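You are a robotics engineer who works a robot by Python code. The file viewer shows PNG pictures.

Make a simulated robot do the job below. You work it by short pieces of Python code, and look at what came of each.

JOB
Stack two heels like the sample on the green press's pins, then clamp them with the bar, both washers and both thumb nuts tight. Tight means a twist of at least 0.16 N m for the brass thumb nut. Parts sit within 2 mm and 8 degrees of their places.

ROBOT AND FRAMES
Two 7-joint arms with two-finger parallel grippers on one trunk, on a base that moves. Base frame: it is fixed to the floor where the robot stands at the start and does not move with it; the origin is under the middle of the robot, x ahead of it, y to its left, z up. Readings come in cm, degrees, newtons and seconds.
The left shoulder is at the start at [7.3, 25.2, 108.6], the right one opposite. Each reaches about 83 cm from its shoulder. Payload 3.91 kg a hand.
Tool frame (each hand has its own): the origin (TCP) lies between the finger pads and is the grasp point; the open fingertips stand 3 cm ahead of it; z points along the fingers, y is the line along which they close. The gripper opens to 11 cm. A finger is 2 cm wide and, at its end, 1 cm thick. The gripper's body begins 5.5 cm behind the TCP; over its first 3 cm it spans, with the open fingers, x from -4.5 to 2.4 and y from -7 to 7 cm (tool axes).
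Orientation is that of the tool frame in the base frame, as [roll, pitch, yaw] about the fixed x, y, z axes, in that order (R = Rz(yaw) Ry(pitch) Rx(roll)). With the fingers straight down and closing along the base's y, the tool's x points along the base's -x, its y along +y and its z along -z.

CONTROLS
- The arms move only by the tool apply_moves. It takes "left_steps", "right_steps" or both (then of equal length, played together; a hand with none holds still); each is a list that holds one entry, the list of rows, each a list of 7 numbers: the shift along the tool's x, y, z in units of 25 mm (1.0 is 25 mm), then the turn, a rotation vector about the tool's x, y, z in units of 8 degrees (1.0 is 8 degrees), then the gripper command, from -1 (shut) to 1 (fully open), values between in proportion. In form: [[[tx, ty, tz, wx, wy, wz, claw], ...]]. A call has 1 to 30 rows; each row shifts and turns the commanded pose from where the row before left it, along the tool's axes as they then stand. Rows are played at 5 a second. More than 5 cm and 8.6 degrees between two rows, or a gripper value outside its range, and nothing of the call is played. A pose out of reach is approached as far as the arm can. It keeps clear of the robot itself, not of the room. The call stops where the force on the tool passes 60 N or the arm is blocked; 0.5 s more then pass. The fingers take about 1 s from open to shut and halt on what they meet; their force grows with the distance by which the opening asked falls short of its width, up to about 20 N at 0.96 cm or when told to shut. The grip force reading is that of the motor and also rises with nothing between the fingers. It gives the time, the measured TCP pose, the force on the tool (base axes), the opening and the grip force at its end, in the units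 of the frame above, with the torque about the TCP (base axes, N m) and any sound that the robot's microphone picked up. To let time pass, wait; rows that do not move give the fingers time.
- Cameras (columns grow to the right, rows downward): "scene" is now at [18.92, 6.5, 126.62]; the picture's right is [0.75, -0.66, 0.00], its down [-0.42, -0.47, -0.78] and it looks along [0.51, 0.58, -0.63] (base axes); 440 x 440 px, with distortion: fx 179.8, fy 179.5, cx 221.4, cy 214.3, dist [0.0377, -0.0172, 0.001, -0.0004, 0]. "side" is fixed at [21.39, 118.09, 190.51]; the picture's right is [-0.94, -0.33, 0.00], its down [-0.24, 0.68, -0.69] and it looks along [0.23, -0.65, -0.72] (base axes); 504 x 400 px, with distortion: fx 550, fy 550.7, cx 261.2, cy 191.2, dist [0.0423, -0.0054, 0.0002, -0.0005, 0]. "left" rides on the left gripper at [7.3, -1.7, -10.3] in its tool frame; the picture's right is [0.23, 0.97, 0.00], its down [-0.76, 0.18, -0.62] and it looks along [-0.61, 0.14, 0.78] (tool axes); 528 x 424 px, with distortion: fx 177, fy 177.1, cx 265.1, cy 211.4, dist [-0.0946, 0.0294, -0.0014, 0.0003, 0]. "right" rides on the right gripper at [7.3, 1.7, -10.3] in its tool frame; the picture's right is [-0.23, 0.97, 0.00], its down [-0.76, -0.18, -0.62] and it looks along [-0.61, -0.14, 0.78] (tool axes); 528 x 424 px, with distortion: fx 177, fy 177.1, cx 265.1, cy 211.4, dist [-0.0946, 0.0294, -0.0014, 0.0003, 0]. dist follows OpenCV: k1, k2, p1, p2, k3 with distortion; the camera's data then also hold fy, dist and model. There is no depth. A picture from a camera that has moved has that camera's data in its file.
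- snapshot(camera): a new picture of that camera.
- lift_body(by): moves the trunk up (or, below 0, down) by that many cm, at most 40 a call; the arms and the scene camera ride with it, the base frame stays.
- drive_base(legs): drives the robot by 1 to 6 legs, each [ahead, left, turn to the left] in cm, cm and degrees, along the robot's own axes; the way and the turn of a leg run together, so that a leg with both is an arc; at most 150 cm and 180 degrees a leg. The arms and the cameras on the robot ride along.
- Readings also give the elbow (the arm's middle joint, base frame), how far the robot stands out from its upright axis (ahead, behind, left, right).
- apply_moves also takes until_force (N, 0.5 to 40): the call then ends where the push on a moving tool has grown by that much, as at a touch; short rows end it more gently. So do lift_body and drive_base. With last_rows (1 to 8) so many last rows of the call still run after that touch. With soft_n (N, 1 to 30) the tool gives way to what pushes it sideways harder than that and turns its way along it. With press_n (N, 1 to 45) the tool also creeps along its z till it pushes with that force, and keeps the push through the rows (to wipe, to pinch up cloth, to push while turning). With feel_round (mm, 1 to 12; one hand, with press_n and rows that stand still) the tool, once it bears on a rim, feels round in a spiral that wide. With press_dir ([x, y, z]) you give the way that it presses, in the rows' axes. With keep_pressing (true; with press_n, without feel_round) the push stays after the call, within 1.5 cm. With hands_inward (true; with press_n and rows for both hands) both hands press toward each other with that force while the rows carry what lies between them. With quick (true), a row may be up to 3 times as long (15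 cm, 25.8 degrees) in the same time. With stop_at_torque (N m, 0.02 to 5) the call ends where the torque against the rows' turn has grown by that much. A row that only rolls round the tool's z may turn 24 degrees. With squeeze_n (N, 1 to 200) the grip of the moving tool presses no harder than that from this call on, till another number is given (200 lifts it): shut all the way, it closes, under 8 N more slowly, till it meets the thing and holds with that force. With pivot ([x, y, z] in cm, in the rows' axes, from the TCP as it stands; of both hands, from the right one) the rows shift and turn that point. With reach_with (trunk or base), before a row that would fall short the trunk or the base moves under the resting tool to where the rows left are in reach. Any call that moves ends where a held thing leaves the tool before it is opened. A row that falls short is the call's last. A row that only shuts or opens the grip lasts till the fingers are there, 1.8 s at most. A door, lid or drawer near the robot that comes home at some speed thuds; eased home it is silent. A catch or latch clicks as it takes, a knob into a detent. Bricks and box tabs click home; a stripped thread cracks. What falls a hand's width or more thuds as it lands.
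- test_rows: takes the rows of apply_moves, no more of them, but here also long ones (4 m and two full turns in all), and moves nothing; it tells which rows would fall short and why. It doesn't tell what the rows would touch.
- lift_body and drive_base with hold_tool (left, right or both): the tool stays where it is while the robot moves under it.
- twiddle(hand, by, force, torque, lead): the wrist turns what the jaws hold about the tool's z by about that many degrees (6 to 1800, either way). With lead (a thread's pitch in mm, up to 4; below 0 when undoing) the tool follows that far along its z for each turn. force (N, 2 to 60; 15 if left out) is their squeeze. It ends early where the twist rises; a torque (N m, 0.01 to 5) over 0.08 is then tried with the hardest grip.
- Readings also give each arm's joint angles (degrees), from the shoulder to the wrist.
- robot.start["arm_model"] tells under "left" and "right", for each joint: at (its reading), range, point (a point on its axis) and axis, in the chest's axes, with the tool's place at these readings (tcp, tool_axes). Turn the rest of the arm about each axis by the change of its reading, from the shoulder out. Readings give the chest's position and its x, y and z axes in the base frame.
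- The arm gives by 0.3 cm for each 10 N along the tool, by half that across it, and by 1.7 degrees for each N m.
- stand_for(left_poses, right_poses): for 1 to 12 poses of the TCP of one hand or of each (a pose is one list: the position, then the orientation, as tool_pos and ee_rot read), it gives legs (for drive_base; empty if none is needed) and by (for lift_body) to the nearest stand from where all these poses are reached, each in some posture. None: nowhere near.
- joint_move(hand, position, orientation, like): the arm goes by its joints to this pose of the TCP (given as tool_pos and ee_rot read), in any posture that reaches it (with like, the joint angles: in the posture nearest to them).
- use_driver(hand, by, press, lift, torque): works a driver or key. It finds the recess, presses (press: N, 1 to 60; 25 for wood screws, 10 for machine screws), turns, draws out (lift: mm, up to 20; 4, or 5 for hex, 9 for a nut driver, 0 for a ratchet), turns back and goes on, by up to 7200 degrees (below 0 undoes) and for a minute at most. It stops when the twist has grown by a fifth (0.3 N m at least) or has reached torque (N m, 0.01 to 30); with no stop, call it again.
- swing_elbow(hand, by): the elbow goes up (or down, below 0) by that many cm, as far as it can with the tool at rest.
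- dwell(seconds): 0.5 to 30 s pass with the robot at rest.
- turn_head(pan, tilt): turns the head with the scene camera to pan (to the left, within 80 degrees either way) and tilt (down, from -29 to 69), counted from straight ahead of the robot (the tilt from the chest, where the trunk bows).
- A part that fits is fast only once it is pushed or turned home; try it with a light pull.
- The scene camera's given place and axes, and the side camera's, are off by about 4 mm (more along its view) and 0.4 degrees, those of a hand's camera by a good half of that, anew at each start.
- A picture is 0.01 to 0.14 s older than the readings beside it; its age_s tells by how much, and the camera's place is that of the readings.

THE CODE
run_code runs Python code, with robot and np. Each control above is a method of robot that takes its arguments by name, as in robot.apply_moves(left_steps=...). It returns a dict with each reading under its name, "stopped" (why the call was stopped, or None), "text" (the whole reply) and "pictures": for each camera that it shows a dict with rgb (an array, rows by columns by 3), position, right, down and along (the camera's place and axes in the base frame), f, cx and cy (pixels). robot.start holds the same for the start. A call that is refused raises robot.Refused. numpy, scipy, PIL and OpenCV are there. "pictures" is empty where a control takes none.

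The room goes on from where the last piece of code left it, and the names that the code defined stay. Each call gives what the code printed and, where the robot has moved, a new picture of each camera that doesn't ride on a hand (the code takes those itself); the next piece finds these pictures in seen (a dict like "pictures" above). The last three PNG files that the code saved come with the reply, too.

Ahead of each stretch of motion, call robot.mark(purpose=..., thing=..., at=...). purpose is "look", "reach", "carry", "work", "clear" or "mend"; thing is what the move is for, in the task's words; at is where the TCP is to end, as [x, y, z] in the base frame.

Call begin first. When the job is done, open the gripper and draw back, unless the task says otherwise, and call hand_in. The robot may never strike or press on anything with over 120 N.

Request:
begin()

```text
The code runs in /workdir/runs/start0.
clock: 0.0
left_tool_pos: [19.85, 30.73, 125.33]
left_ee_rot: [180.0, 0.0, 179.9]
left_contact_force: [-0.3, 1.3, -0.2]
left_ft_torque: [-0.04, -0.03, 0.01]
left_opening: 11.0
left_gripper_force: 0.1
left_joint angles: [47.8, 124.2, 44.5, 117.8, -23.4, 115.2, -125.8]
left_elbow: [3.45, 51.52, 128.83]
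right_tool_pos: [43.21, 1.95, 120.09]
right_ee_rot: [179.9, 0.0, 180.0]
right_contact_force: [-0.1, 0.3, -0.5]
right_ft_torque: [-0.03, 0.05, -0.04]
right_opening: 11.03
right_gripper_force: 0.1
right_joint angles: [148.4, 4.0, -71.0, 75.5, -66.0, 115.2, -98.4]
right_elbow: [36.67, -24.5, 125.24]
trunk travel left (down, up): [-35.0, 16.4]
robot x, y, heading: [0.32, -0.15, -0.0]
stands out: [47.9, 30.6, 59.5, 31.9]
chest position: [5.54, -0.1, 109.55]
chest axes: [[0.8595, 0.0, -0.5112], [0.0, 1.0, 0.0], [0.5112, 0.0, 0.8595]]
head pan, tilt: [48.6, 39.0]
at 0 s; pictures: scene, side
```

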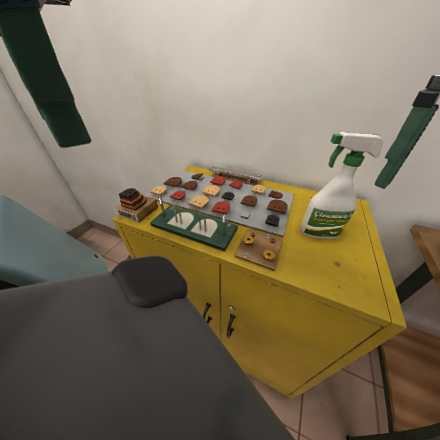

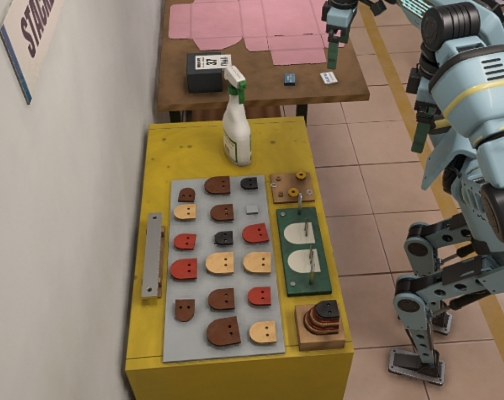

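```python
from PIL import Image
import cv2, os, json
print(robot.start.keys())
print(robot.start['text'])
print(robot.start['arm_model'])
P=robot.start['pictures']
for k,v in P.items():
    print(k,{a:b for a,b in v.items() if a!='rgb'})
def crop(p,box,s,name):
    im=Image.fromarray(p['rgb']).crop(box)
    im=im.resize((im.width*s,im.height*s),Image.LANCZOS); im.save(name); return im
crop(P['side'],(130,160,360,370),5,'a.png')
crop(P['scene'],(105,150,305,280),6,'b.png')
print(os.getcwd())
```

```text
dict_keys(['stopped', 'text', 'clock', 'left_tool_pos', 'left_ee_rot', 'left_contact_force', 'left_ft_torque', 'left_opening', 'left_gripper_force', 'left_joint angles', 'left_elbow', 'right_tool_pos', 'right_ee_rot', 'right_contact_force', 'right_ft_torque', 'right_opening', 'right_gripper_force', 'right_joint angles', 'right_elbow', 'trunk travel left (down, up)', 'robot x, y, heading', 'stands out', 'chest position', 'chest axes', 'head pan, tilt', 'pictures', 'arm_model'])
clock: 0.0
left_tool_pos: [19.85, 30.73, 125.33]
left_ee_rot: [180.0, 0.0, 179.9]
left_contact_force: [-0.3, 1.3, -0.2]
left_ft_torque: [-0.04, -0.03, 0.01]
left_opening: 11.0
left_gripper_force: 0.1
left_joint angles: [47.8, 124.2, 44.5, 117.8, -23.4, 115.2, -125.8]
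left_elbow: [3.45, 51.52, 128.83]
right_tool_pos: [43.21, 1.95, 120.09]
right_ee_rot: [179.9, 0.0, 180.0]
right_contact_force: [-0.1, 0.3, -0.5]
right_ft_torque: [-0.03, 0.05, -0.04]
right_opening: 11.03
right_gripper_force: 0.1
right_joint angles: [148.4, 4.0, -71.0, 75.5, -66.0, 115.2, -98.4]
right_elbow: [36.67, -24.5, 125.24]
trunk travel left (down, up): [-35.0, 16.4]
robot x, y, heading: [0.32, -0.15, -0.0]
stands out: [47.9, 30.6, 59.5, 31.9]
chest position: [5.54, -0.1, 109.55]
chest axes: [[0.8595, 0.0, -0.5112], [0.0, 1.0, 0.0], [0.5112, 0.0, 0.8595]]
head pan, tilt: [48.6, 39.0]
{'left': {'at': [47.78, 124.16, 44.5, 117.77, -23.37, 115.16, -125.81], 'range': [[-66.0, 170.0], [-23.0, 147.0], [-147.0, 147.0], [2.0, 144.0], [-164.0, 164.0], [-115.0, 115.0], [-172.0, 172.0]], 'point': [[2.0, 18.2, 0.0], [2.0, 25.2, 0.0], [-2.15, 33.46, 3.77], [-11.69, 51.56, 15.31], [-10.39, 45.99, 23.85], [-5.42, 30.66, 37.15], [-2.61, 30.66, 32.42]], 'axis': [[0.0, -1.0, 0.0], [0.672, 0.0, 0.7406], [0.4159, -0.8274, -0.3773], [0.9081, 0.4005, 0.1225], [-0.2378, 0.7338, -0.6364], [0.6968, 0.5853, 0.4145], [-0.5113, 0.0001, 0.8594]], 'slides': [False, False, False, False, False, False, False], 'tcp': [4.3, 30.66, 20.82], 'tool_axes': [[-0.8594, -0.0002, -0.5113], [-0.0001, 1.0, -0.0002], [0.5113, -0.0001, -0.8594]]}, 'right': {'at': [148.4, 4.05, -70.98, 75.52, -66.03, 115.16, -98.39], 'range': [[-66.0, 170.0], [-23.0, 147.0], [-147.0, 147.0], [2.0, 144.0], [-164.0, 164.0], [-115.0, 115.0], [-172.0, 172.0]], 'point': [[2.0, -18.2, 0.0], [2.0, -25.2, 0.0], [7.22, -25.9, 8.48], [18.67, -24.72, 28.96], [19.34, -16.83, 35.51], [17.17, 1.88, 44.55], [19.98, 1.88, 39.83]], 'axis': [[0.0, -1.0, 0.0], [0.8517, 0.0, -0.524], [0.5227, -0.0705, 0.8496], [-0.8172, -0.3252, 0.4758], [-0.1042,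 0.8954, 0.4329], [-0.8499, 0.1458, -0.5063], [0.5118, 0.0, -0.8591]], 'slides': [False, False, False, False, False, False, False], 'tcp': [26.89, 1.88, 28.23], 'tool_axes': [[-0.8591, -0.0001, -0.5118], [-0.0001, 1.0, 0.0], [0.5118, 0.0, -0.8591]]}}
scene {'position': array([ 18.92,   6.5 , 126.62]), 'right': array([ 0.7496, -0.6619,  0.    ]), 'down': array([-0.4164, -0.4715, -0.7773]), 'along': array([ 0.5145,  0.5827, -0.6291]), 'f': 179.8, 'cx': 221.4, 'cy': 214.3, 'fy': 179.5, 'dist': array([ 0.0377, -0.0172,  0.001 , -0.0004,  0.    ]), 'model': 'radial', 'age_s': 0.08}
right {'position': array([ 35.7 ,   3.55, 130.52]), 'right': array([2.278e-01, 9.737e-01, 8.000e-04]), 'down': array([ 0.7609, -0.1785,  0.6238]), 'along': array([ 0.6076, -0.1415, -0.7816]), 'f': 177.0, 'cx': 265.1, 'cy': 211.4, 'fy': 177.1, 'dist': array([-0.0946,  0.0294, -0.0014,  0.0003,  0.    ]), 'model': 'radial', 'age_s': 0.083}
left {'position': array([ 12.71,  28.76, 135.58]), 'right': array([-2.279e-01,  9.737e-01,  5.000e-04]), 'down': array([0.7606, 0.1778, 0.6243]), 'along': array([ 0.6078,  0.1427, -0.7812]), 'f': 177.0, 'cx': 265.1, 'cy': 211.4, 'fy': 177.1, 'dist': array([-0.0946,  0.0294, -0.0014,  0.0003,  0.    ]), 'model': 'radial', 'age_s': 0.077}
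side {'position': array([ 21.39, 118.09, 190.51]), 'right': array([-0.9431, -0.3326,  0.    ]), 'down': array([-0.2405,  0.6818, -0.6909]), 'along': array([ 0.2298, -0.6515, -0.723 ]), 'f': 550.0, 'cx': 261.2, 'cy': 191.2, 'fy': 550.7, 'dist': array([ 0.0423, -0.0054,  0.0002, -0.0005,  0.    ]), 'model': 'radial', 'age_s': 0.096}
/workdir/runs/start0
at 0 s; pictures: a.png, b.png
```

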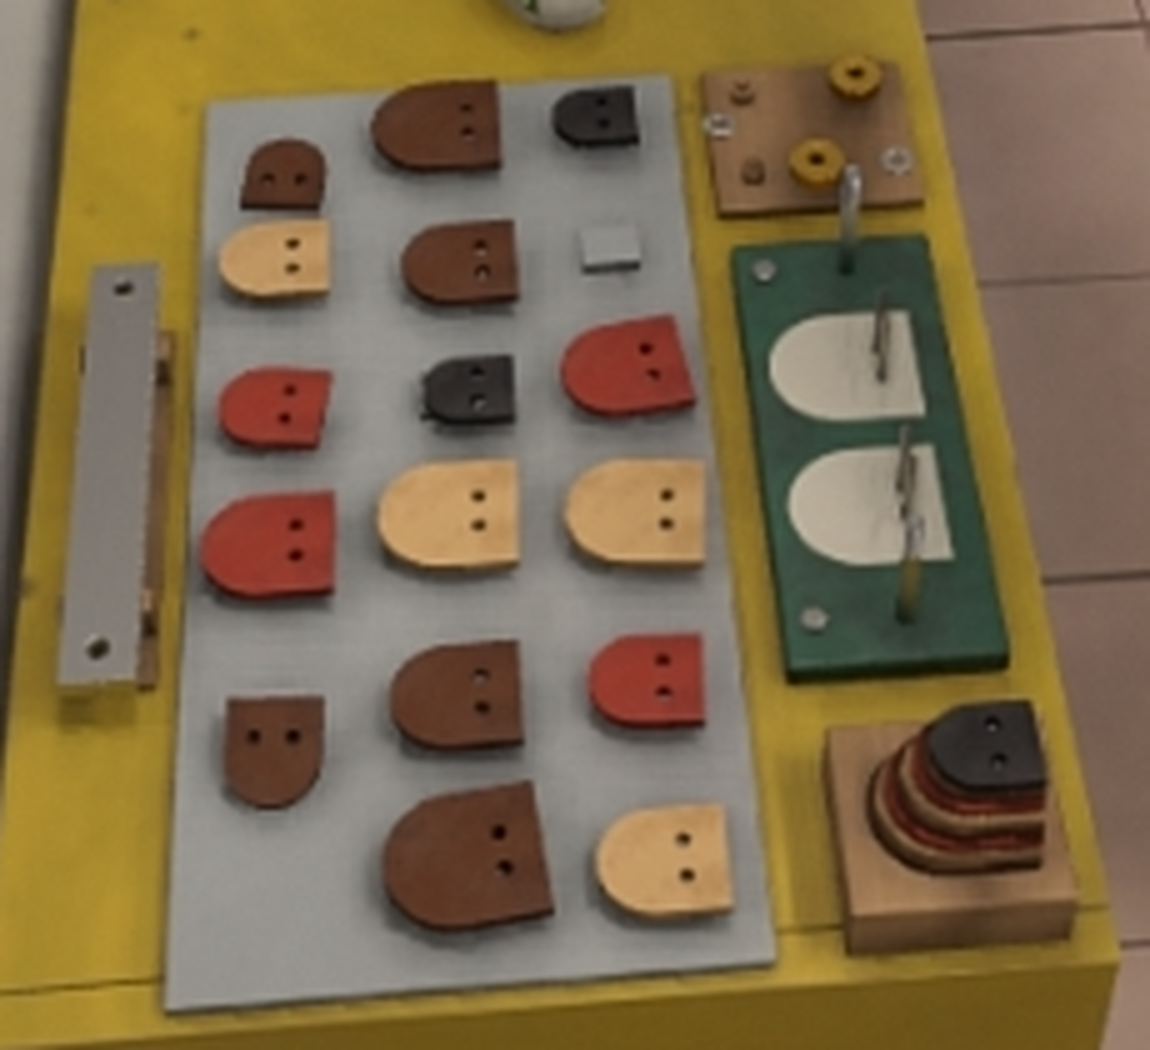

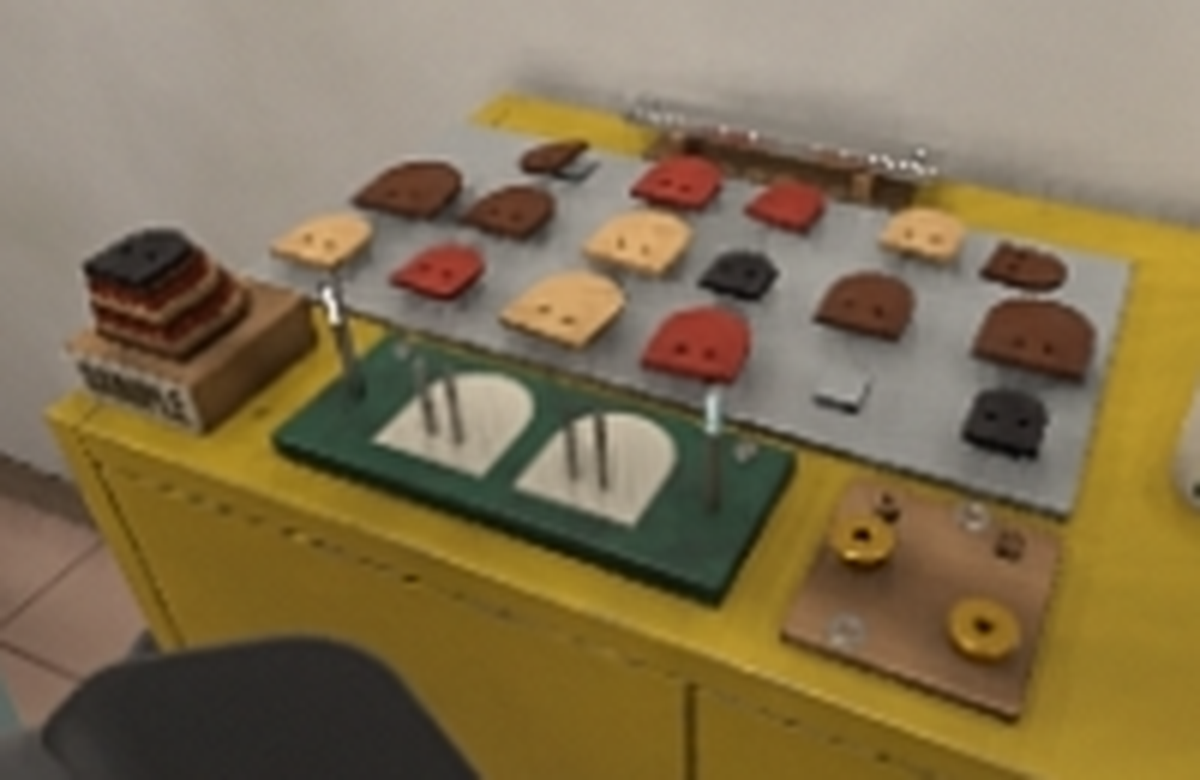

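```python
from scipy.spatial.transform import Rotation as Rot
from scipy.optimize import least_squares
def Kof(p): return np.array([[p['f'],0,p['cx']],[0,p['fy'],p['cy']],[0,0,1.]])
def Rof(p):
    M=np.array([p['right'],p['down'],p['along']],float)
    u,s,vt=np.linalg.svd(M); return u@vt
def ray(p,uv):
    uv=np.asarray(uv,float).reshape(-1,1,2)
    n=cv2.undistortPointsIter(uv,Kof(p),np.array(p['dist'],float),None,None,(cv2.TERM_CRITERIA_COUNT|cv2.TERM_CRITERIA_EPS,100,1e-10)).reshape(-1,2)
    d=np.c_[n,np.ones(len(n))]@Rof(p); return d/np.linalg.norm(d,axis=1)[:,None]
def proj(p,X):
    X=np.asarray(X,float).reshape(-1,3); Xc=(X-p['position'])@Rof(p).T
    x=Xc[:,0]/Xc[:,2]; y=Xc[:,1]/Xc[:,2]; k1,k2,p1,p2,k3=p['dist']; r2=x*x+y*y
    f=1+k1*r2+k2*r2**2+k3*r2**3
    xd=x*f+2*p1*x*y+p2*(r2+2*x*x); yd=y*f+p1*(r2+2*y*y)+2*p2*x*y
    return np.c_[p['f']*xd+p['cx'],p['fy']*yd+p['cy']]
def onz(p,uv,z):
    d=ray(p,uv); t=(z-p['position'][2])/d[:,2]; return p['position']+d*t[:,None]
def tri(obs):
    A=np.zeros((3,3));b=np.zeros(3)
    for p,uv in obs:
        d=ray(p,uv)[0]; M=np.eye(3)-np.outer(d,d); A+=M; b+=M@p['position']
    X=np.linalg.solve(A,b)
    return X,[np.round(proj(p,X)[0]-uv,2) for p,uv in obs]
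np.set_printoptions(precision=2,suppress=True,linewidth=160)
A=lambda x,y:np.array([130+(x+.5)/5-.5,160+(y+.5)/5-.5]); B=lambda x,y:np.array([105+(x+.5)/6-.5,150+(y+.5)/6-.5])
pairs={'nutA':((816,160),(862,537)),'nutB':((855,73),(984,626)),'wash1':((897,160),(846,632)),'wash2':((718,125),(974,516)),
'press_fr':((926,236),(724,582)),'press_br':((733,252),(795,456)),'press_fl':((1008,654),(274,432)),'boltR':((764,270),(747,449)),
'studRtop':((851,170),(713,395)),'studLtop':((916,520),(330,290)),'studRbase':((847,270),(712,510)),'studLbase':((905,618),(354,397)),
'tray_br':((208,102),(1133,263)),'tray_fr':((668,75),(1067,515)),'sample_h':((995,742),(132,261)),'black1':((602,113),(1007,419)),'tanL':((667,510),(558,316)),'redL':((650,361),(696,351)),'tanM':((685,857),(319,241)),'cab_fl':((1118,962),(48,412))}
for k,(a,b) in pairs.items():
    print(k,*tri([(P['side'],A(*a)),(P['scene'],B(*b))]))
crop(P['left'],(0,0,528,424),2,'a.png');crop(P['right'],(0,0,528,424),2,'b.png')
crop(P['side'],(290,290,355,355),14,'c.png')
```

```text
nutA [45.59 26.38 91.7 ] [array([-0.71, -0.75]), array([-0.81,  0.56])]
nutB [45.53 19.87 91.78] [array([-0.74, -0.85]), array([-1.  ,  0.67])]
wash1 [42.04 23.92 90.49] [array([-0.72, -0.68]), array([-0.83,  0.57])]
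wash2 [51.33 24.54 90.52] [array([-0.7 , -0.89]), array([-0.87,  0.59])]
press_fr [39.41 28.85 91.13] [array([-1.57, -1.31]), array([-1.61,  1.1 ])]
press_br [47.86 32.7  90.74] [array([-0.87, -0.91]), array([-0.85,  0.59])]
press_fl [29.54 50.93 91.  ] [array([-1.34, -0.68]), array([-1.01,  0.52])]
boltR [45.86 34.01 91.53] [array([-0.83, -0.82]), array([-0.8 ,  0.55])]
studRtop [42.25 32.34 97.97] [array([-0.46, -0.45]), array([-0.49,  0.34])]
studLtop [34.04 50.46 97.8 ] [array([-0.58, -0.37]), array([-0.45,  0.24])]
studRbase [42.17 32.37 91.12] [array([-0.77, -0.68]), array([-0.75,  0.51])]
studLbase [33.97 50.73 91.09] [array([-0.46, -0.27]), array([-0.34,  0.19])]
tray_br [76.49 31.6  90.39] [array([-0.35, -0.69]), array([-0.46,  0.34])]
tray_fr [54.91 21.84 90.32] [array([-0.44, -0.63]), array([-0.61,  0.4 ])]
sample_h [28.19 59.53 97.63] [array([-0., -0.]), array([-0.,  0.])]
black1 [56.72 26.91 91.84] [array([-0.63, -0.91]), array([-0.8 ,  0.55])]
tanL [45.52 49.03 91.62] [array([-0.83, -0.73]), array([-0.61,  0.4 ])]
redL [49.04 41.32 91.75] [array([-0.75, -0.77]), array([-0.64,  0.44])]
tanM [39.14 65.01 91.8 ] [array([-0.85, -0.58]), array([-0.5 ,  0.27])]
cab_fl [21.96 62.37 89.37] [array([-1.29, -0.48]), array([-0.9 ,  0.36])]
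at 0 s; pictures: a.png, b.png, c.png
```

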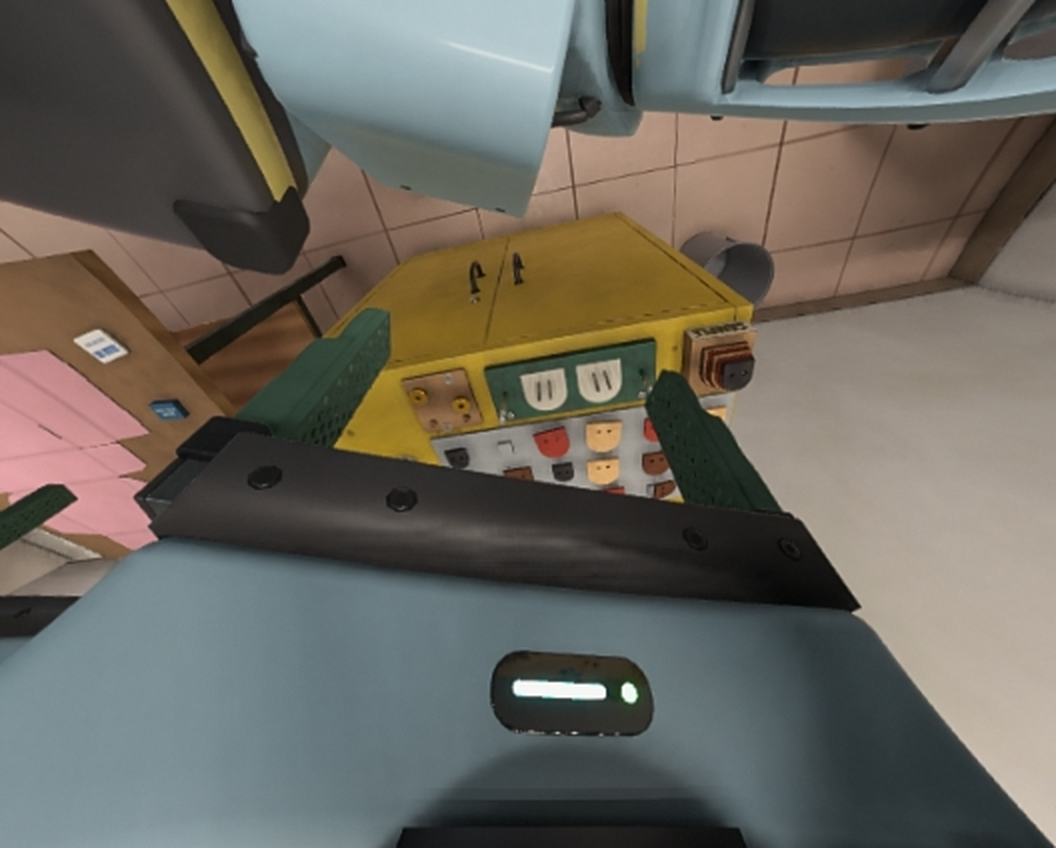

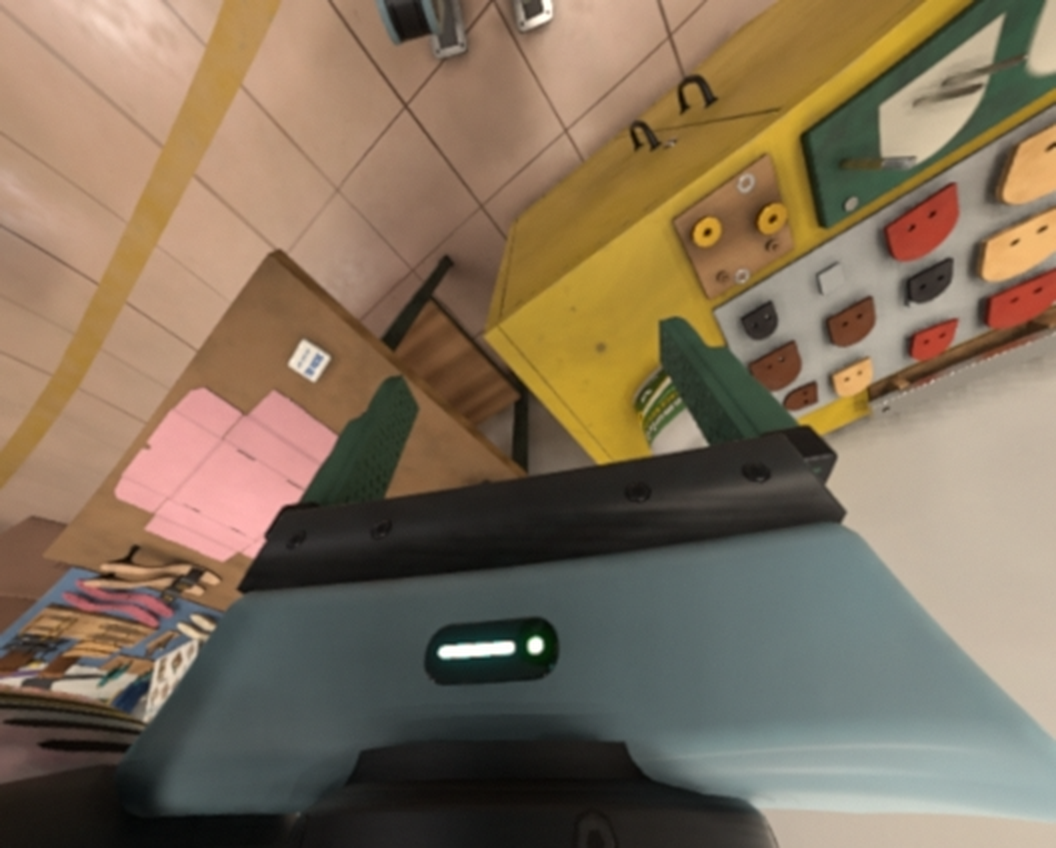

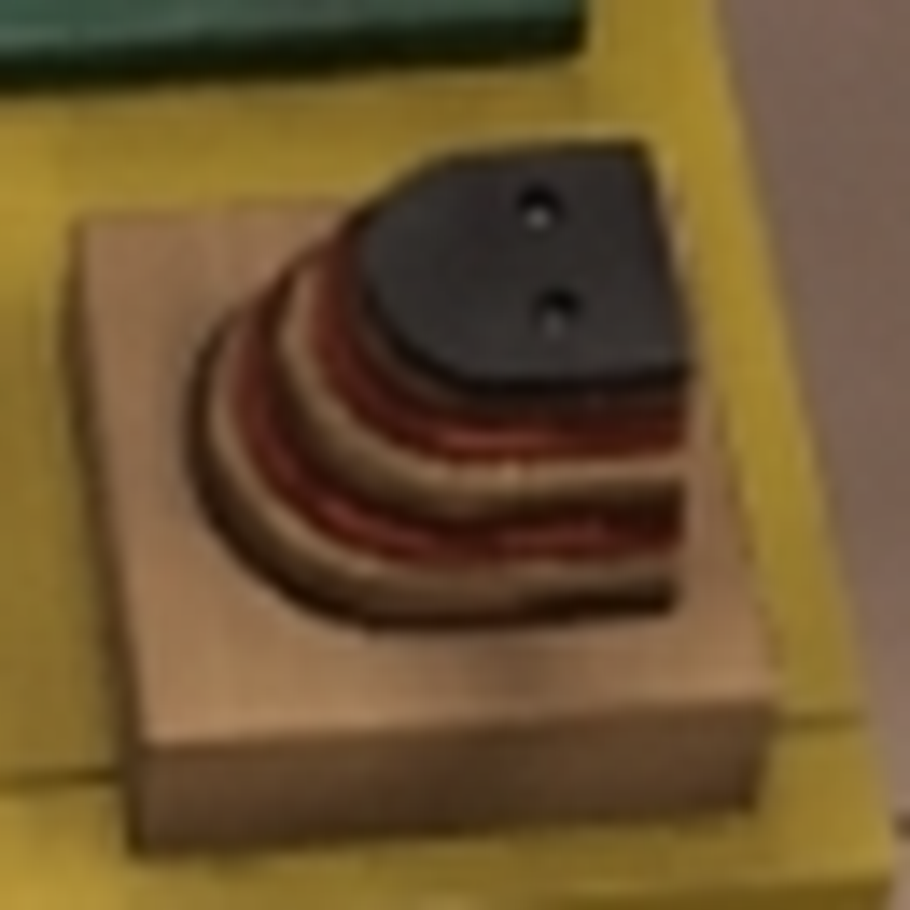

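```python
TH=np.radians(24.1); O=np.array([38.1,41.5,0.])
def RW(): return np.array([[np.cos(TH),-np.sin(TH),0],[np.sin(TH),np.cos(TH),0],[0,0,1]])
def w2b(X): return np.asarray(X,float)@RW().T+O
def b2w(X): return (np.asarray(X,float)-O)@RW()
def rect(p,z,ur,vr,s,name=None,grid=5):
    us=np.arange(ur[1],ur[0],-1/s); vs=np.arange(vr[1],vr[0],-1/s)
    U,V=np.meshgrid(us,vs,indexing='ij')
    uv=proj(p,w2b(np.c_[U.ravel(),V.ravel(),np.full(U.size,z)])).astype(np.float32)
    im=cv2.remap(p['rgb'],uv[:,0].reshape(U.shape),uv[:,1].reshape(U.shape),cv2.INTER_CUBIC)
    if grid:
        for u in np.arange(np.ceil(ur[0]/grid)*grid,ur[1],grid):
            y=int(round((ur[1]-u)*s)); cv2.line(im,(0,y),(12,y),(0,0,255),1); cv2.putText(im,'%g'%u,(14,y+4),0,.45,(0,0,255),1)
            for v in np.arange(np.ceil(vr[0]/grid)*grid,vr[1],grid):
                x=int(round((vr[1]-v)*s)); cv2.drawMarker(im,(x,y),(0,0,255),cv2.MARKER_CROSS,5)
        for v in np.arange(np.ceil(vr[0]/grid)*grid,vr[1],grid):
            x=int(round((vr[1]-v)*s)); cv2.line(im,(x,0),(x,12),(0,0,255),1); cv2.putText(im,'%g'%v,(x-8,26),0,.45,(0,0,255),1)
    if name: Image.fromarray(im).save(name)
    return im
rect(P['side'],91.75,(-10,40),(-36,28),20,'a.png')
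rect(P['right'],91.75,(-10,40),(-36,28),20,'b.png')
crop(P['scene'],(112,182,160,226),20,'c.png')
print(b2w([0.32,-0.15,0]))
```

```text
[-51.49 -22.59   0.  ]
at 0 s; pictures: a.png, b.png, c.png
```

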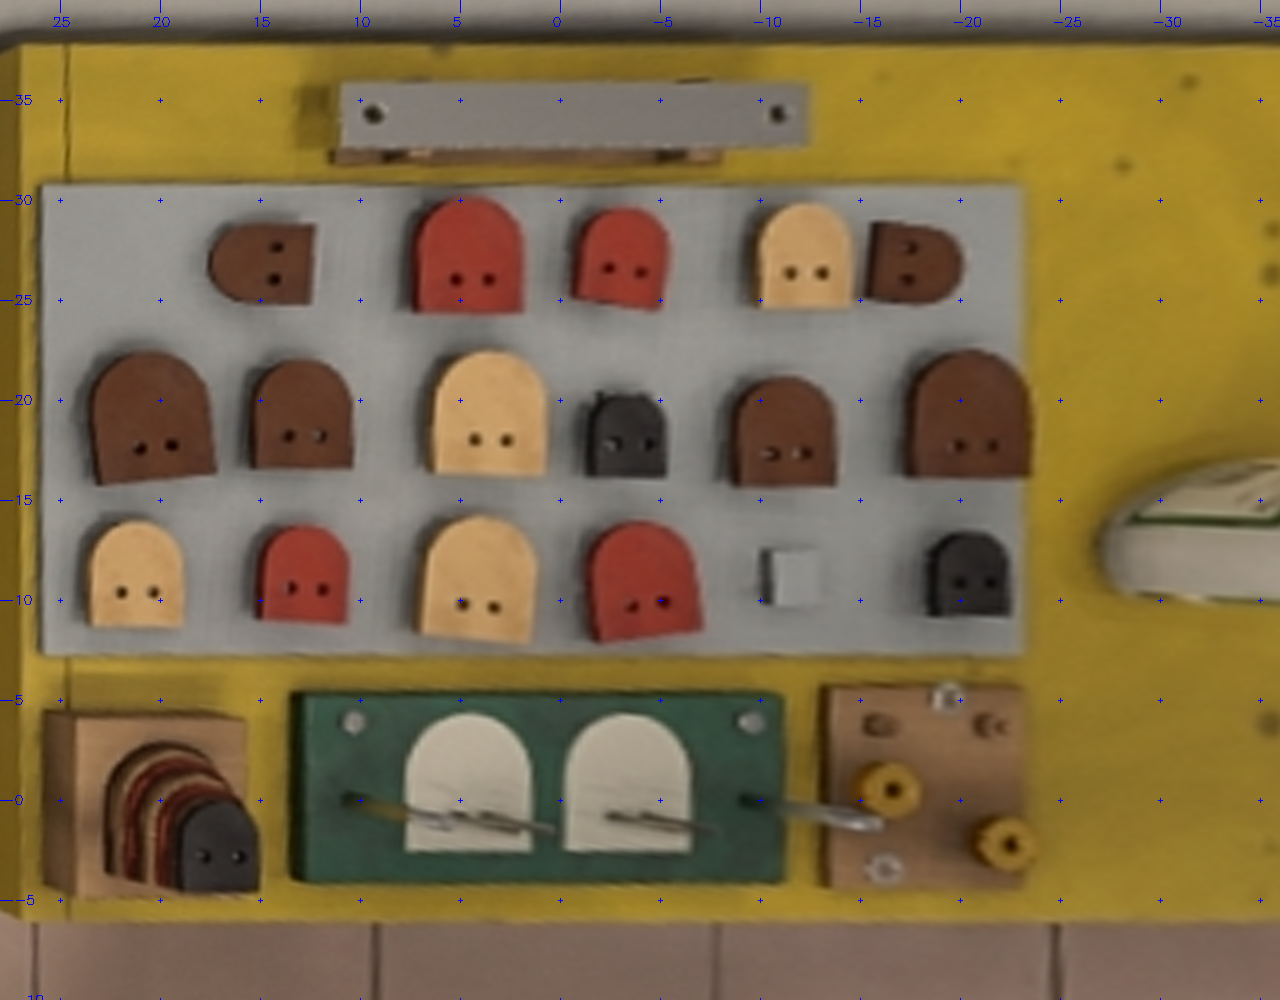

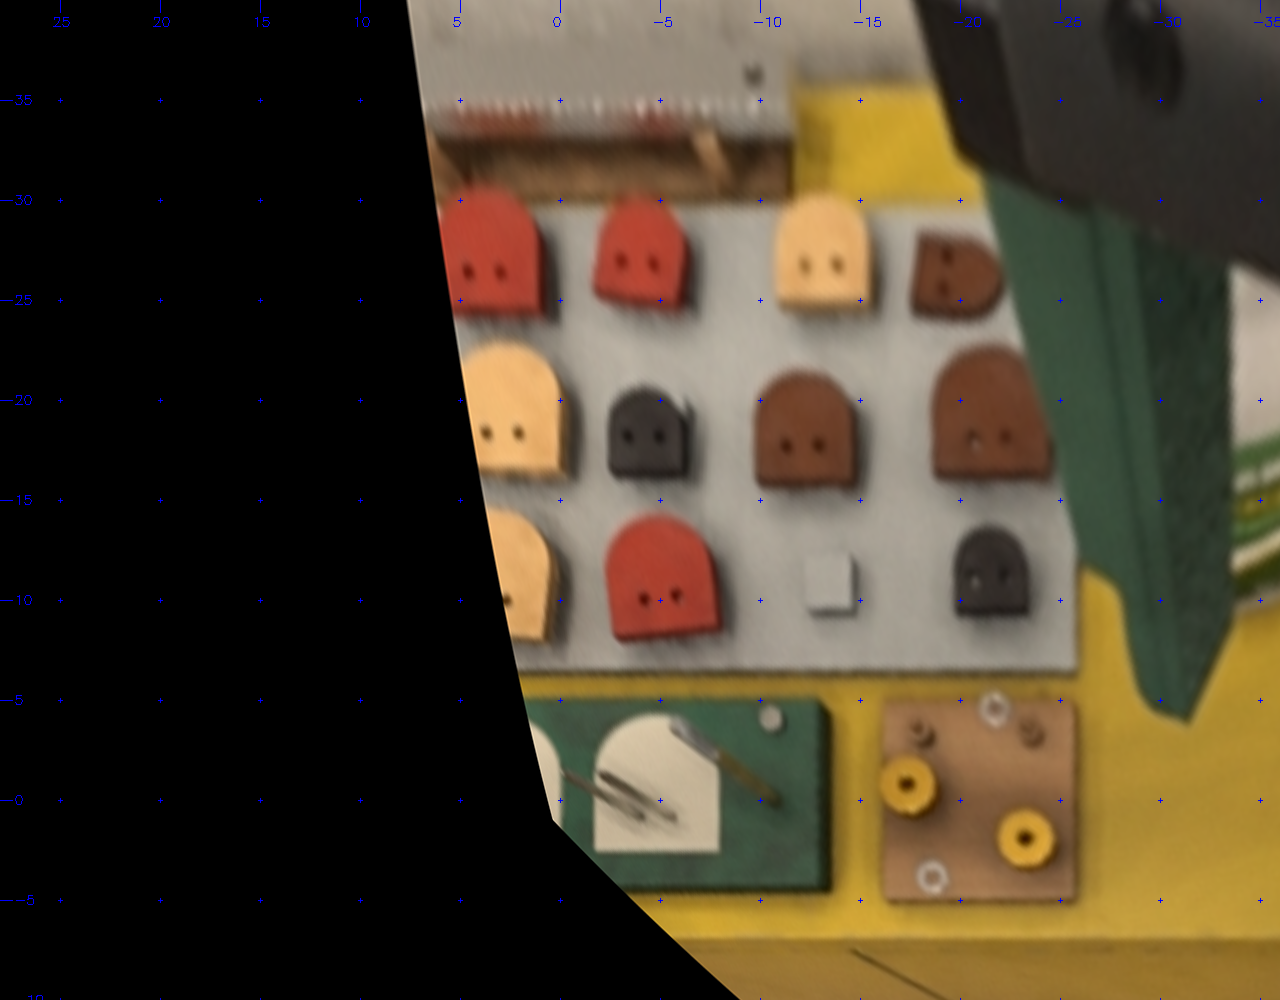

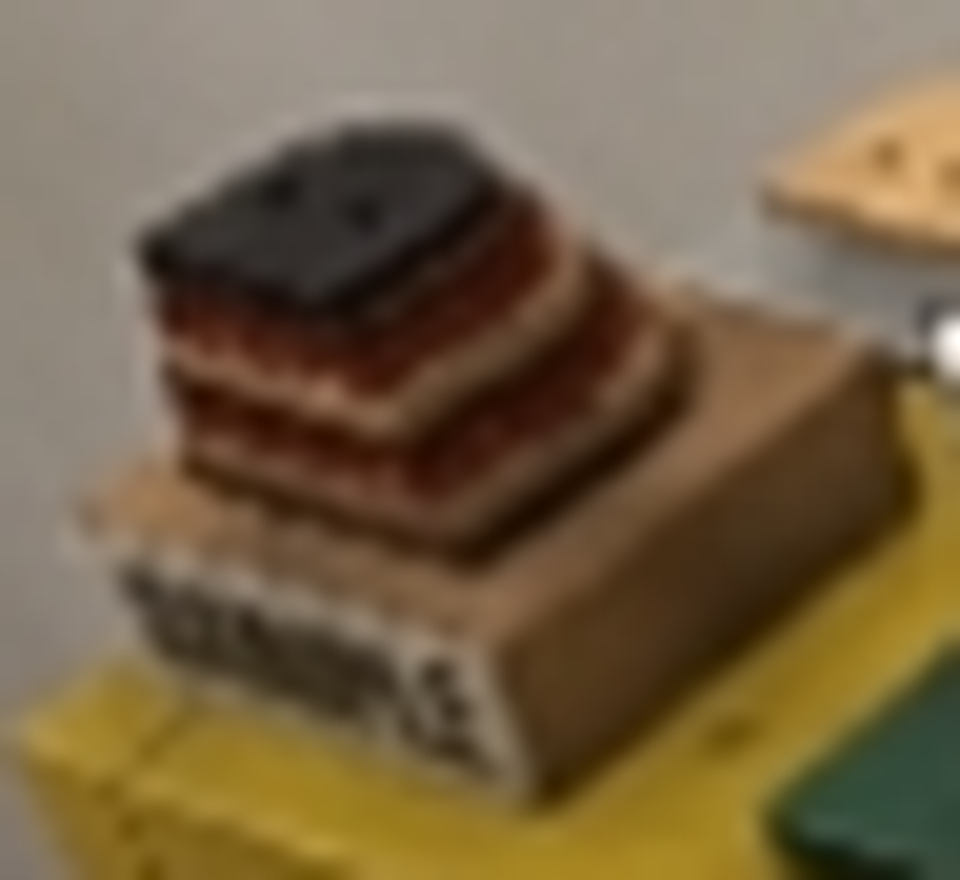

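```python
crop(P['scene'],(0,0,440,440),3,'a.png'); crop(P['side'],(0,0,504,400),3,'b.png')
def pose(u,v,z,yaw=0):
    return list(np.round(w2b([u,v,z]),2))+[180,0,(180+np.degrees(TH)+yaw+180)%360-180]
L=[pose(-1,4,94.5),pose(-1,-4,104),pose(10,21,94.2),pose(18,21,94.2),pose(27,14,94.2),pose(27,-13,94.2),pose(18,-21,94.2),pose(10,-21,94.2),pose(-2,-23,94),pose(33,0,96,90),pose(0,0,103,90)]
r=robot.stand_for(left_poses=L); print(r['text'])
r=robot.stand_for(left_poses=L[:5],right_poses=L[5:9]+L[:2]); print(r['text'])
print([m for m in dir(robot) if not m.startswith('_')])
```

```text
legs: [[7.5, 15.0, 0.0], [0.0, 0.0, -30.0]]
by: -20.0
legs: None
by: None
['Refused', 'start']
at 0 s; pictures: scene, side, a.png, b.png
```

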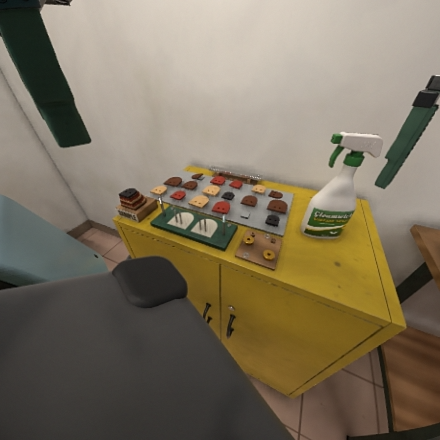

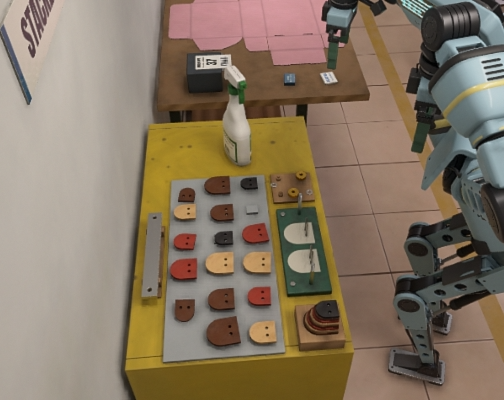

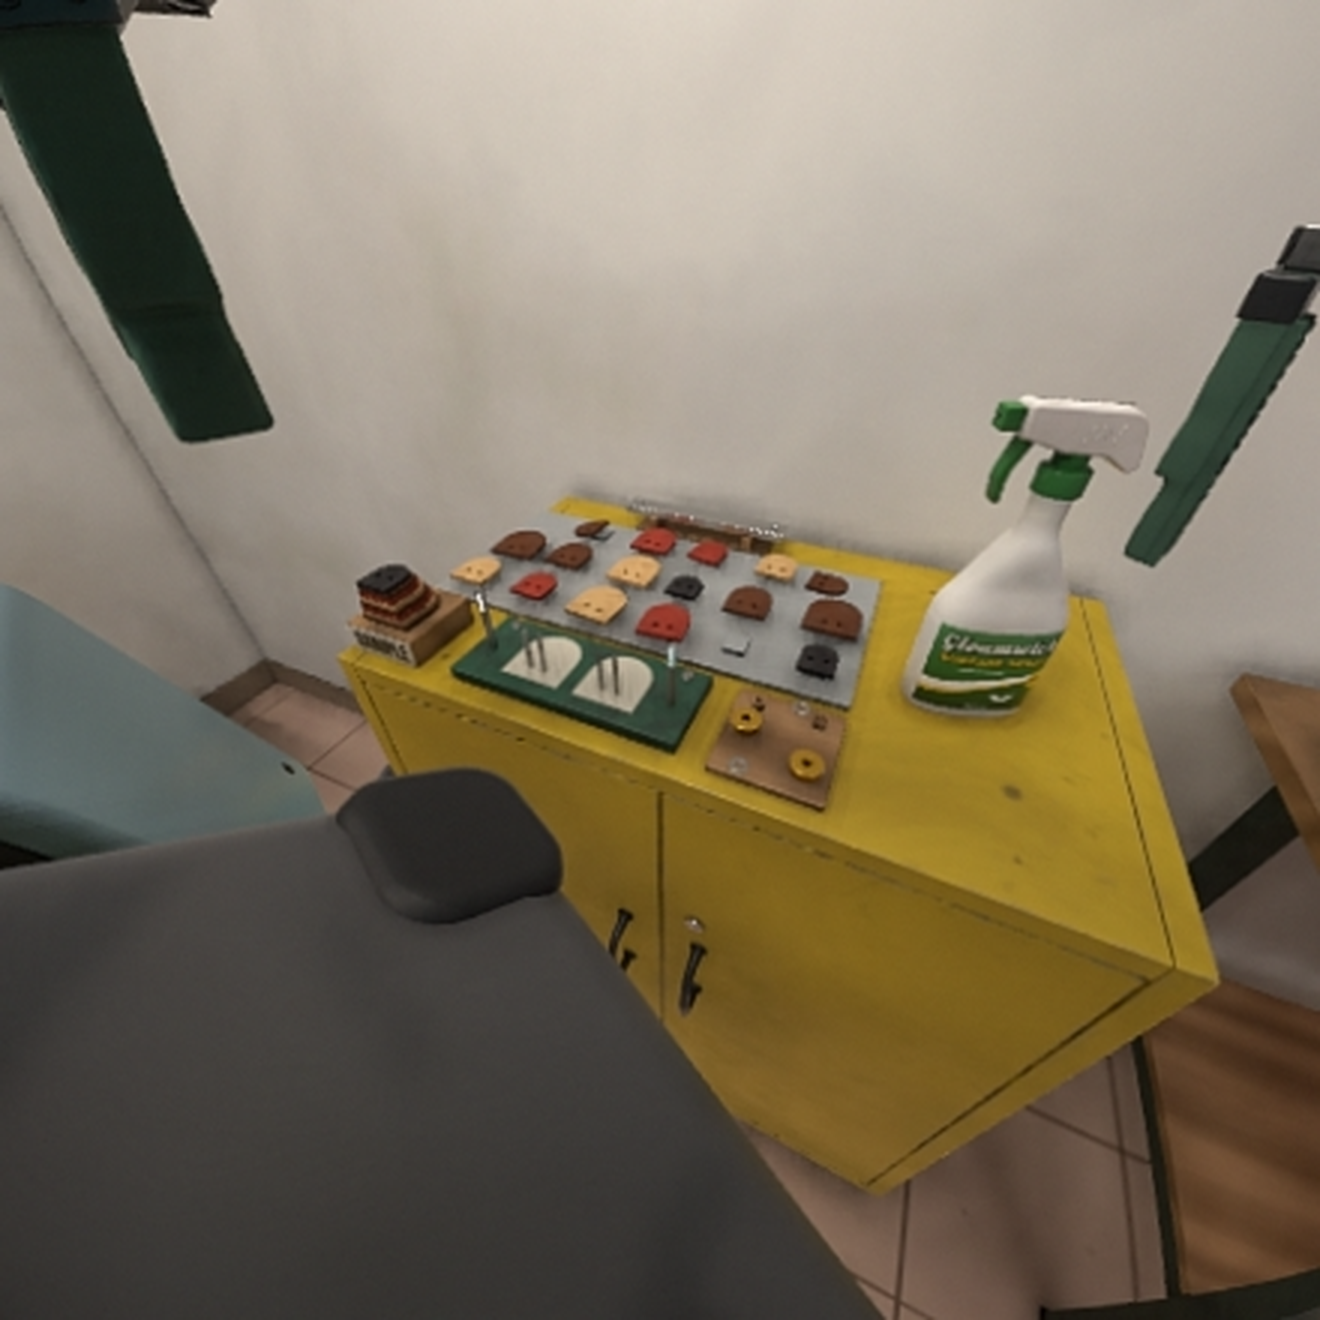

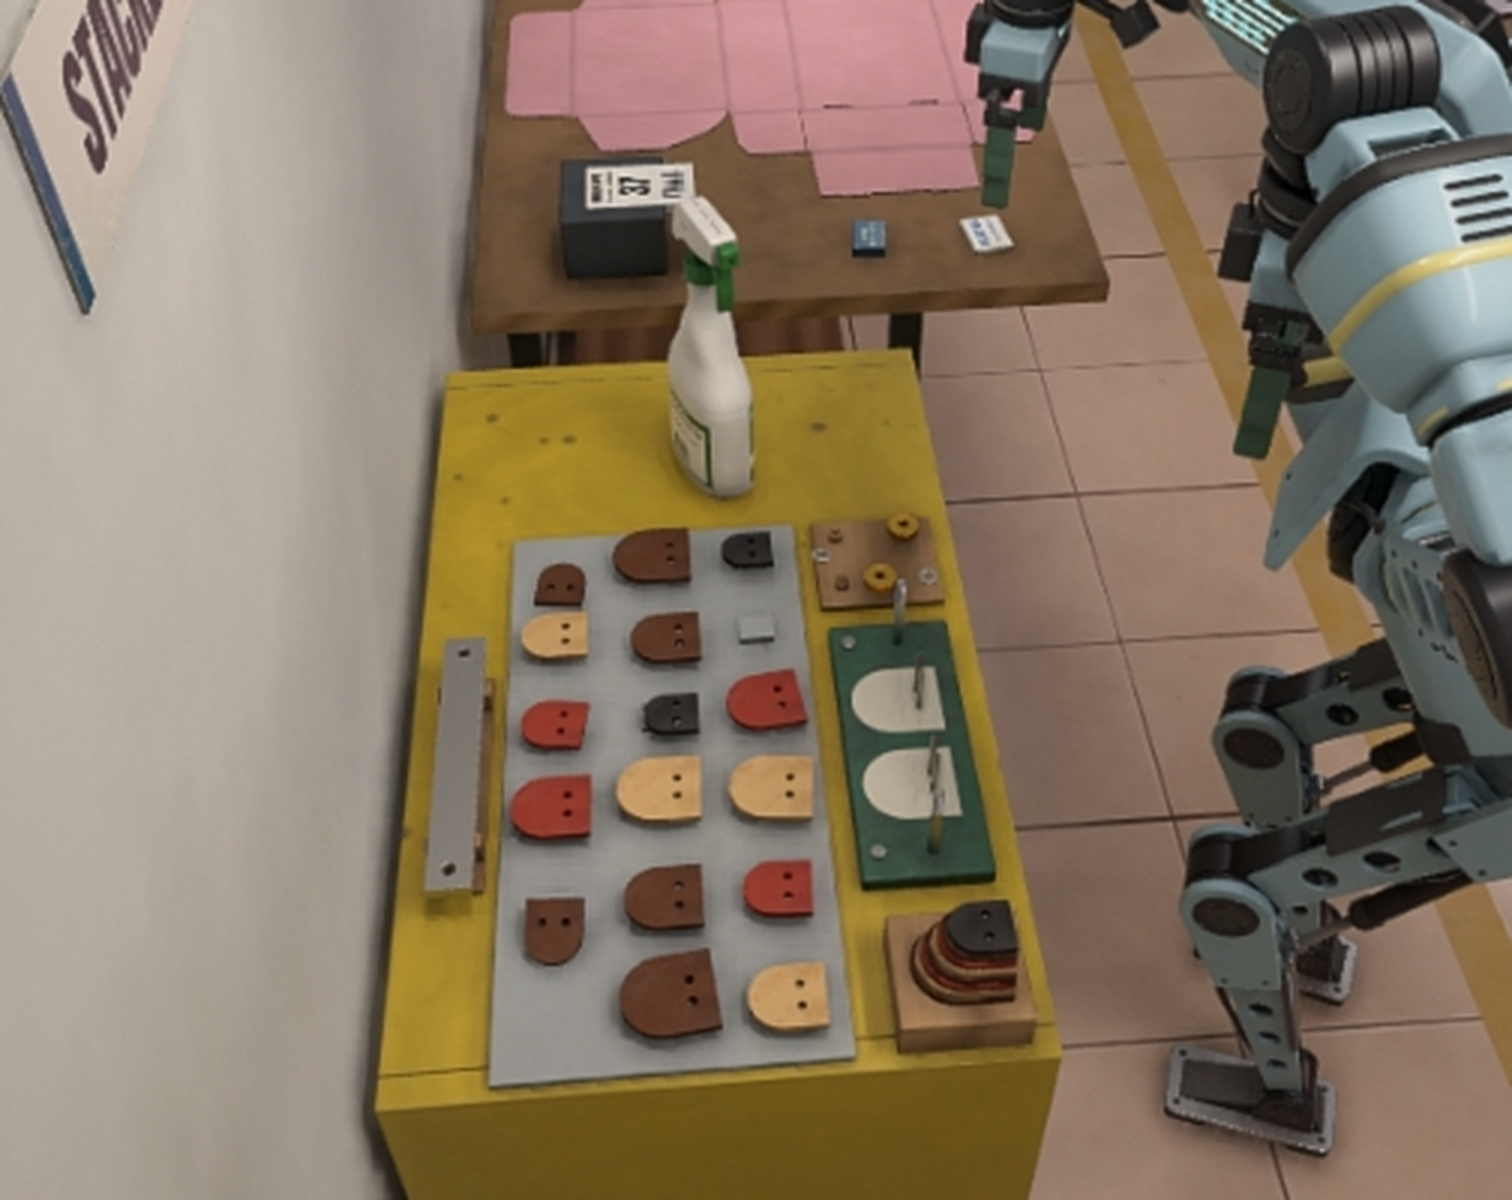

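```python
print('wall base',b2w(onz(P['scene'],[(280/3,685/3),(350/3,706/3)],0)))
X,e=tri([(P['side'],(715/3,225/3)),(P['scene'],(1070/3,402/3))]);print('bottle top',b2w(X),e)
X,e=tri([(P['side'],(447/3,373/3)),(P['scene'],(1103/3,603/3))]);print('cab back right',b2w(X),e)
X,e=tri([(P['side'],(910/3,350/3)),(P['scene'],(1218/3,983/3))]);print('cab front right',b2w(X),e)
X,e=tri([(P['side'],(463/3,652/3)),(P['right'],(884/2,408/2))]);print('bar hole R',b2w(X),e)
d=ray(P['side'],(1181/3,905/3))[0]
for y in (12,15,18): t=(y-P['side']['position'][1])/d[1]; print('knee',P['side']['position']+t*d)
AM=robot.start['arm_model']
def fk(q,side='left'):
    m=AM[side]; R=np.eye(3); t=np.zeros(3); pts=[]; axs=[]
    for i in range(7):
        a=np.array(m['axis'][i]); a=a/np.linalg.norm(a); p=np.array(m['point'][i])
        pts.append(R@p+t); axs.append(R@a)
        Ri=Rot.from_rotvec(a*np.radians(q[i]-m['at'][i])).as_matrix()
        t=R@(p-Ri@p)+t; R=R@Ri
    return R@np.array(m['tcp'])+t, R@np.array(m['tool_axes']).T, np.array(pts)
def Reul(e): return Rot.from_euler('xyz',e,degrees=True).as_matrix()
CH=np.array(robot.start['chest position']); CA=np.array(robot.start['chest axes']).T
p,R,pts=fk(robot.start['left_joint angles']); print(CH+CA@p,CA@R, CH+pts@CA.T)
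rg=np.array(AM['left']['range'])
def ik(pos,R,ch,ca,q0,w=0.02):
    pc=ca.T@(pos-ch); Rc=ca.T@R; mid=rg.mean(1); half=(rg[:,1]-rg[:,0])/2
    def f(q):
        p,Rq,_=fk(q); return np.r_[p-pc,20*Rot.from_matrix(Rq@Rc.T).as_rotvec(),w*((q-mid)/half)**3*10]
    s=least_squares(f,np.clip(q0,rg[:,0]+1,rg[:,1]-1),bounds=(rg[:,0],rg[:,1]))
    return s.x,np.linalg.norm(s.fun[:6])
q0=np.array(robot.start['left_joint angles'])
for dxy,dz in (((8,4),0),((8,4),10)):
    print(dxy,dz)
    for l in L+[pose(27,14,94,90),pose(27,-19,94,-90),pose(33,0,96,-90),pose(0,10,102),pose(0,-10,102)]:
        ch=CH+np.r_[dxy,dz]; q,e=ik(np.array(l[:3]),Reul(l[3:]),ch,CA,q0)
        print(b2w(l[:3]),round(l[5]),q.round(),round(e,2),(ch+CA@fk(q)[2][3]).round())
```

```text
wall base [[ 36.87 148.81   0.  ]
 [ 39.21 119.57   0.  ]]
bottle top [ 12.52 -32.24 116.32] [array([-0.19, -1.41]), array([-1.75,  1.39])]
cab back right [ 38.18 -49.08  89.36] [array([-0.27, -0.94]), array([-0.84,  0.47])]
cab front right [ -6.42 -48.92  89.56] [array([-0.61, -1.32]), array([-2.49,  0.86])]
bar hole R [ 34.34 -10.32  92.7 ] [array([-0.89, -0.92]), array([ 0.09, -1.06])]
knee [13.45 12.   37.02]
knee [13.67 15.   41.36]
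knee [13.9 18.  45.7]
[ 19.87  30.57 125.24] [[-1. -0.  0.]
 [-0.  1.  0.]
 [-0.  0. -1.]] [[  7.26  18.1  108.53]
 [  7.26  25.1  108.53]
 [  5.62  33.36 113.89]
 [  3.31  51.45 128.7 ]
 [  8.79  45.87 135.37]
 [ 19.86  30.53 144.25]
 [ 19.86  30.54 138.74]]
(8, 4) 0
[-1.   4.  94.5] -156 [ -28.   76.   74.  143.  -82.  105. -114.] 0.0 [ 11.  62. 105.]
[ -1.  -4. 104.] -156 [  38.  117.   15.  138.  -56.   84. -108.] 0.0 [ 16.  58. 124.]
[10.  21.  94.2] -156 [ -34.   73.   80.  107.  -93.  106. -156.] 0.0 [  9.  62. 105.]
[18.  21.  94.2] -156 [ -15.   85.   58.   89.  -94.  102. -161.] 0.0 [ 16.  62. 107.]
[27.  14.  94.2] -156 [ -14.  112.   32.   72.  -70.   81. -162.] 0.0 [ 27.  59. 117.]
[ 27.  -13.   94.2] -156 [ -35.  136.   56.   76.  -69.   80. -132.] 0.0 [ 39.  51. 118.]
[ 18.  -21.   94.2] -156 [ -34.  138.   61.   94.  -72.   78. -110.] 0.0 [ 40.  49. 119.]
[ 10.  -21.   94.2] -156 [-29. 135.  60. 112. -73.  76. -97.] 0.0 [ 38.  51. 120.]
[ -2. -23.  94.] -156 [-30. 139.  67. 131. -75.  74. -73.] 0.0 [ 39.  49. 121.]
[32.99 -0.   96.  ] -66 [-32. 133.  46.  56. -62.  82. -66.] 0.0 [ 38.  52. 118.]
[  0.   0. 103.] -66 [ 52. 119.  -5. 137. -58.  83. -28.] 0.0 [ 12.  58. 124.]
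[27. 14. 94.] -66 [ -9. 117.  19.  72. -62.  76. -74.] 0.0 [ 28.  58. 119.]
[ 27. -19.  94.] 114 [ -26.  142.   45.  100.  -90.   61. -172.] 10.51 [ 39.  48. 122.]
[32.99 -0.   96.  ] 114 [  -3.  147.  -10.  104. -107.   12. -172.] 13.99 [ 33.  48. 130.]
[  0.  10. 102.] -156 [  83.  122.  -39.  133.  -65.   89. -136.] 0.0 [  4.  58. 120.]
[ -0. -10. 102.] -156 [  9. 120.  40. 136. -60.  81. -97.] 0.0 [ 24.  57. 125.]
(8, 4) 10
[-1.   4.  94.5] -156 [ -28.   73.   52.  143. -102.   92. -117.] 0.0 [ 10.  62. 113.]
[ -1.  -4. 104.] -156 [  26.  112.    7.  144.  -75.   73. -102.] 0.16 [ 19.  60. 131.]
[10.  21.  94.2] -156 [ -31.   70.   62.  107.  -99.   91. -157.] 0.0 [  8.  61. 113.]
[18.  21.  94.2] -156 [ -14.   84.   41.   89.  -94.   86. -161.] 0.0 [ 16.  62. 116.]
[27.  14.  94.2] -156 [ 108.   75.  -82.   71.  -92.   84. -159.] 0.0 [ 27.  60. 116.]
[ 27.  -13.   94.2] -156 [ -44.  137.   53.   76.  -72.   68. -131.] 0.0 [ 41.  50. 124.]
[ 18.  -21.   94.2] -156 [ -43.  139.   57.   94.  -79.   68. -108.] 0.0 [ 42.  49. 124.]
[ 10.  -21.   94.2] -156 [-40. 137.  56. 112. -84.  66. -93.] 0.0 [ 40.  50. 126.]
[ -2. -23.  94.] -156 [-43. 141.  61. 131. -92.  67. -67.] 0.0 [ 42.  48. 125.]
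[32.99 -0.   96.  ] -66 [-41. 133.  43.  57. -60.  70. -66.] 0.0 [ 39.  52. 124.]
[  0.   0. 103.] -66 [ 44. 113. -16. 143. -77.  71. -21.] 0.0 [ 15.  60. 131.]
[27. 14. 94.] -66 [107.  75. -81.  71. -92.  84. -69.] 0.0 [ 27.  60. 116.]
[ 27. -19.  94.] 114 [ -32.  147.   33.   97.  -94.   44. -172.] 8.92 [ 42.  46. 130.]
[32.99 -0.   96.  ] 114 [ -17.  147.   -8.   98. -108.    7. -172.] 11.51 [ 38.  48. 135.]
[  0.  10. 102.] -156 [ -36.   67.   79.  138.  -89.  103. -130.] 0.0 [  6.  61. 114.]
[ -0. -10. 102.] -156 [ -7. 118.  36. 141. -79.  71. -90.] 0.0 [ 27.  58. 131.]
at 0 s; pictures: none, as the robot has not moved
```

```python
robot.mark(purpose='reach',thing='heel lifts and press',at=[22.6,38.8,125.3])
r=robot.drive_base(legs=[[2.7,8.1,0]]); print(r['text'])
S=r
```

```text
clock: 1.9
left_tool_pos: [22.66, 38.74, 125.39]
left_ee_rot: [180.0, 0.0, 180.0]
left_contact_force: [0.0, -0.6, -0.1]
left_ft_torque: [0.02, 0.03, 0.02]
left_opening: 11.0
left_gripper_force: 0.1
left_joint angles: [47.8, 124.2, 44.5, 117.8, -23.4, 115.2, -125.8]
left_elbow: [5.95, 60.0, 128.4]
right_tool_pos: [46.01, 10.05, 120.14]
right_ee_rot: [179.9, 0.0, -179.9]
right_contact_force: [-0.5, 0.4, -0.3]
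right_ft_torque: [0.02, 0.0, 0.0]
right_opening: 11.03
right_gripper_force: 0.0
right_joint angles: [148.4, 4.0, -71.0, 75.5, -66.0, 115.2, -98.4]
right_elbow: [39.36, -16.58, 124.89]
trunk travel left (down, up): [-35.0, 16.4]
robot x, y, heading: [2.85, 7.94, 0.0]
stands out: [47.9, 30.6, 59.5, 32.0]
chest position: [8.3, 8.15, 109.66]
chest axes: [[0.8595, 0.0018, -0.5112], [-0.0019, 1.0, 0.0003], [0.5111, 0.0007, 0.8595]]
head pan, tilt: [48.6, 39.0]
at 2 s; pictures: scene, side
```

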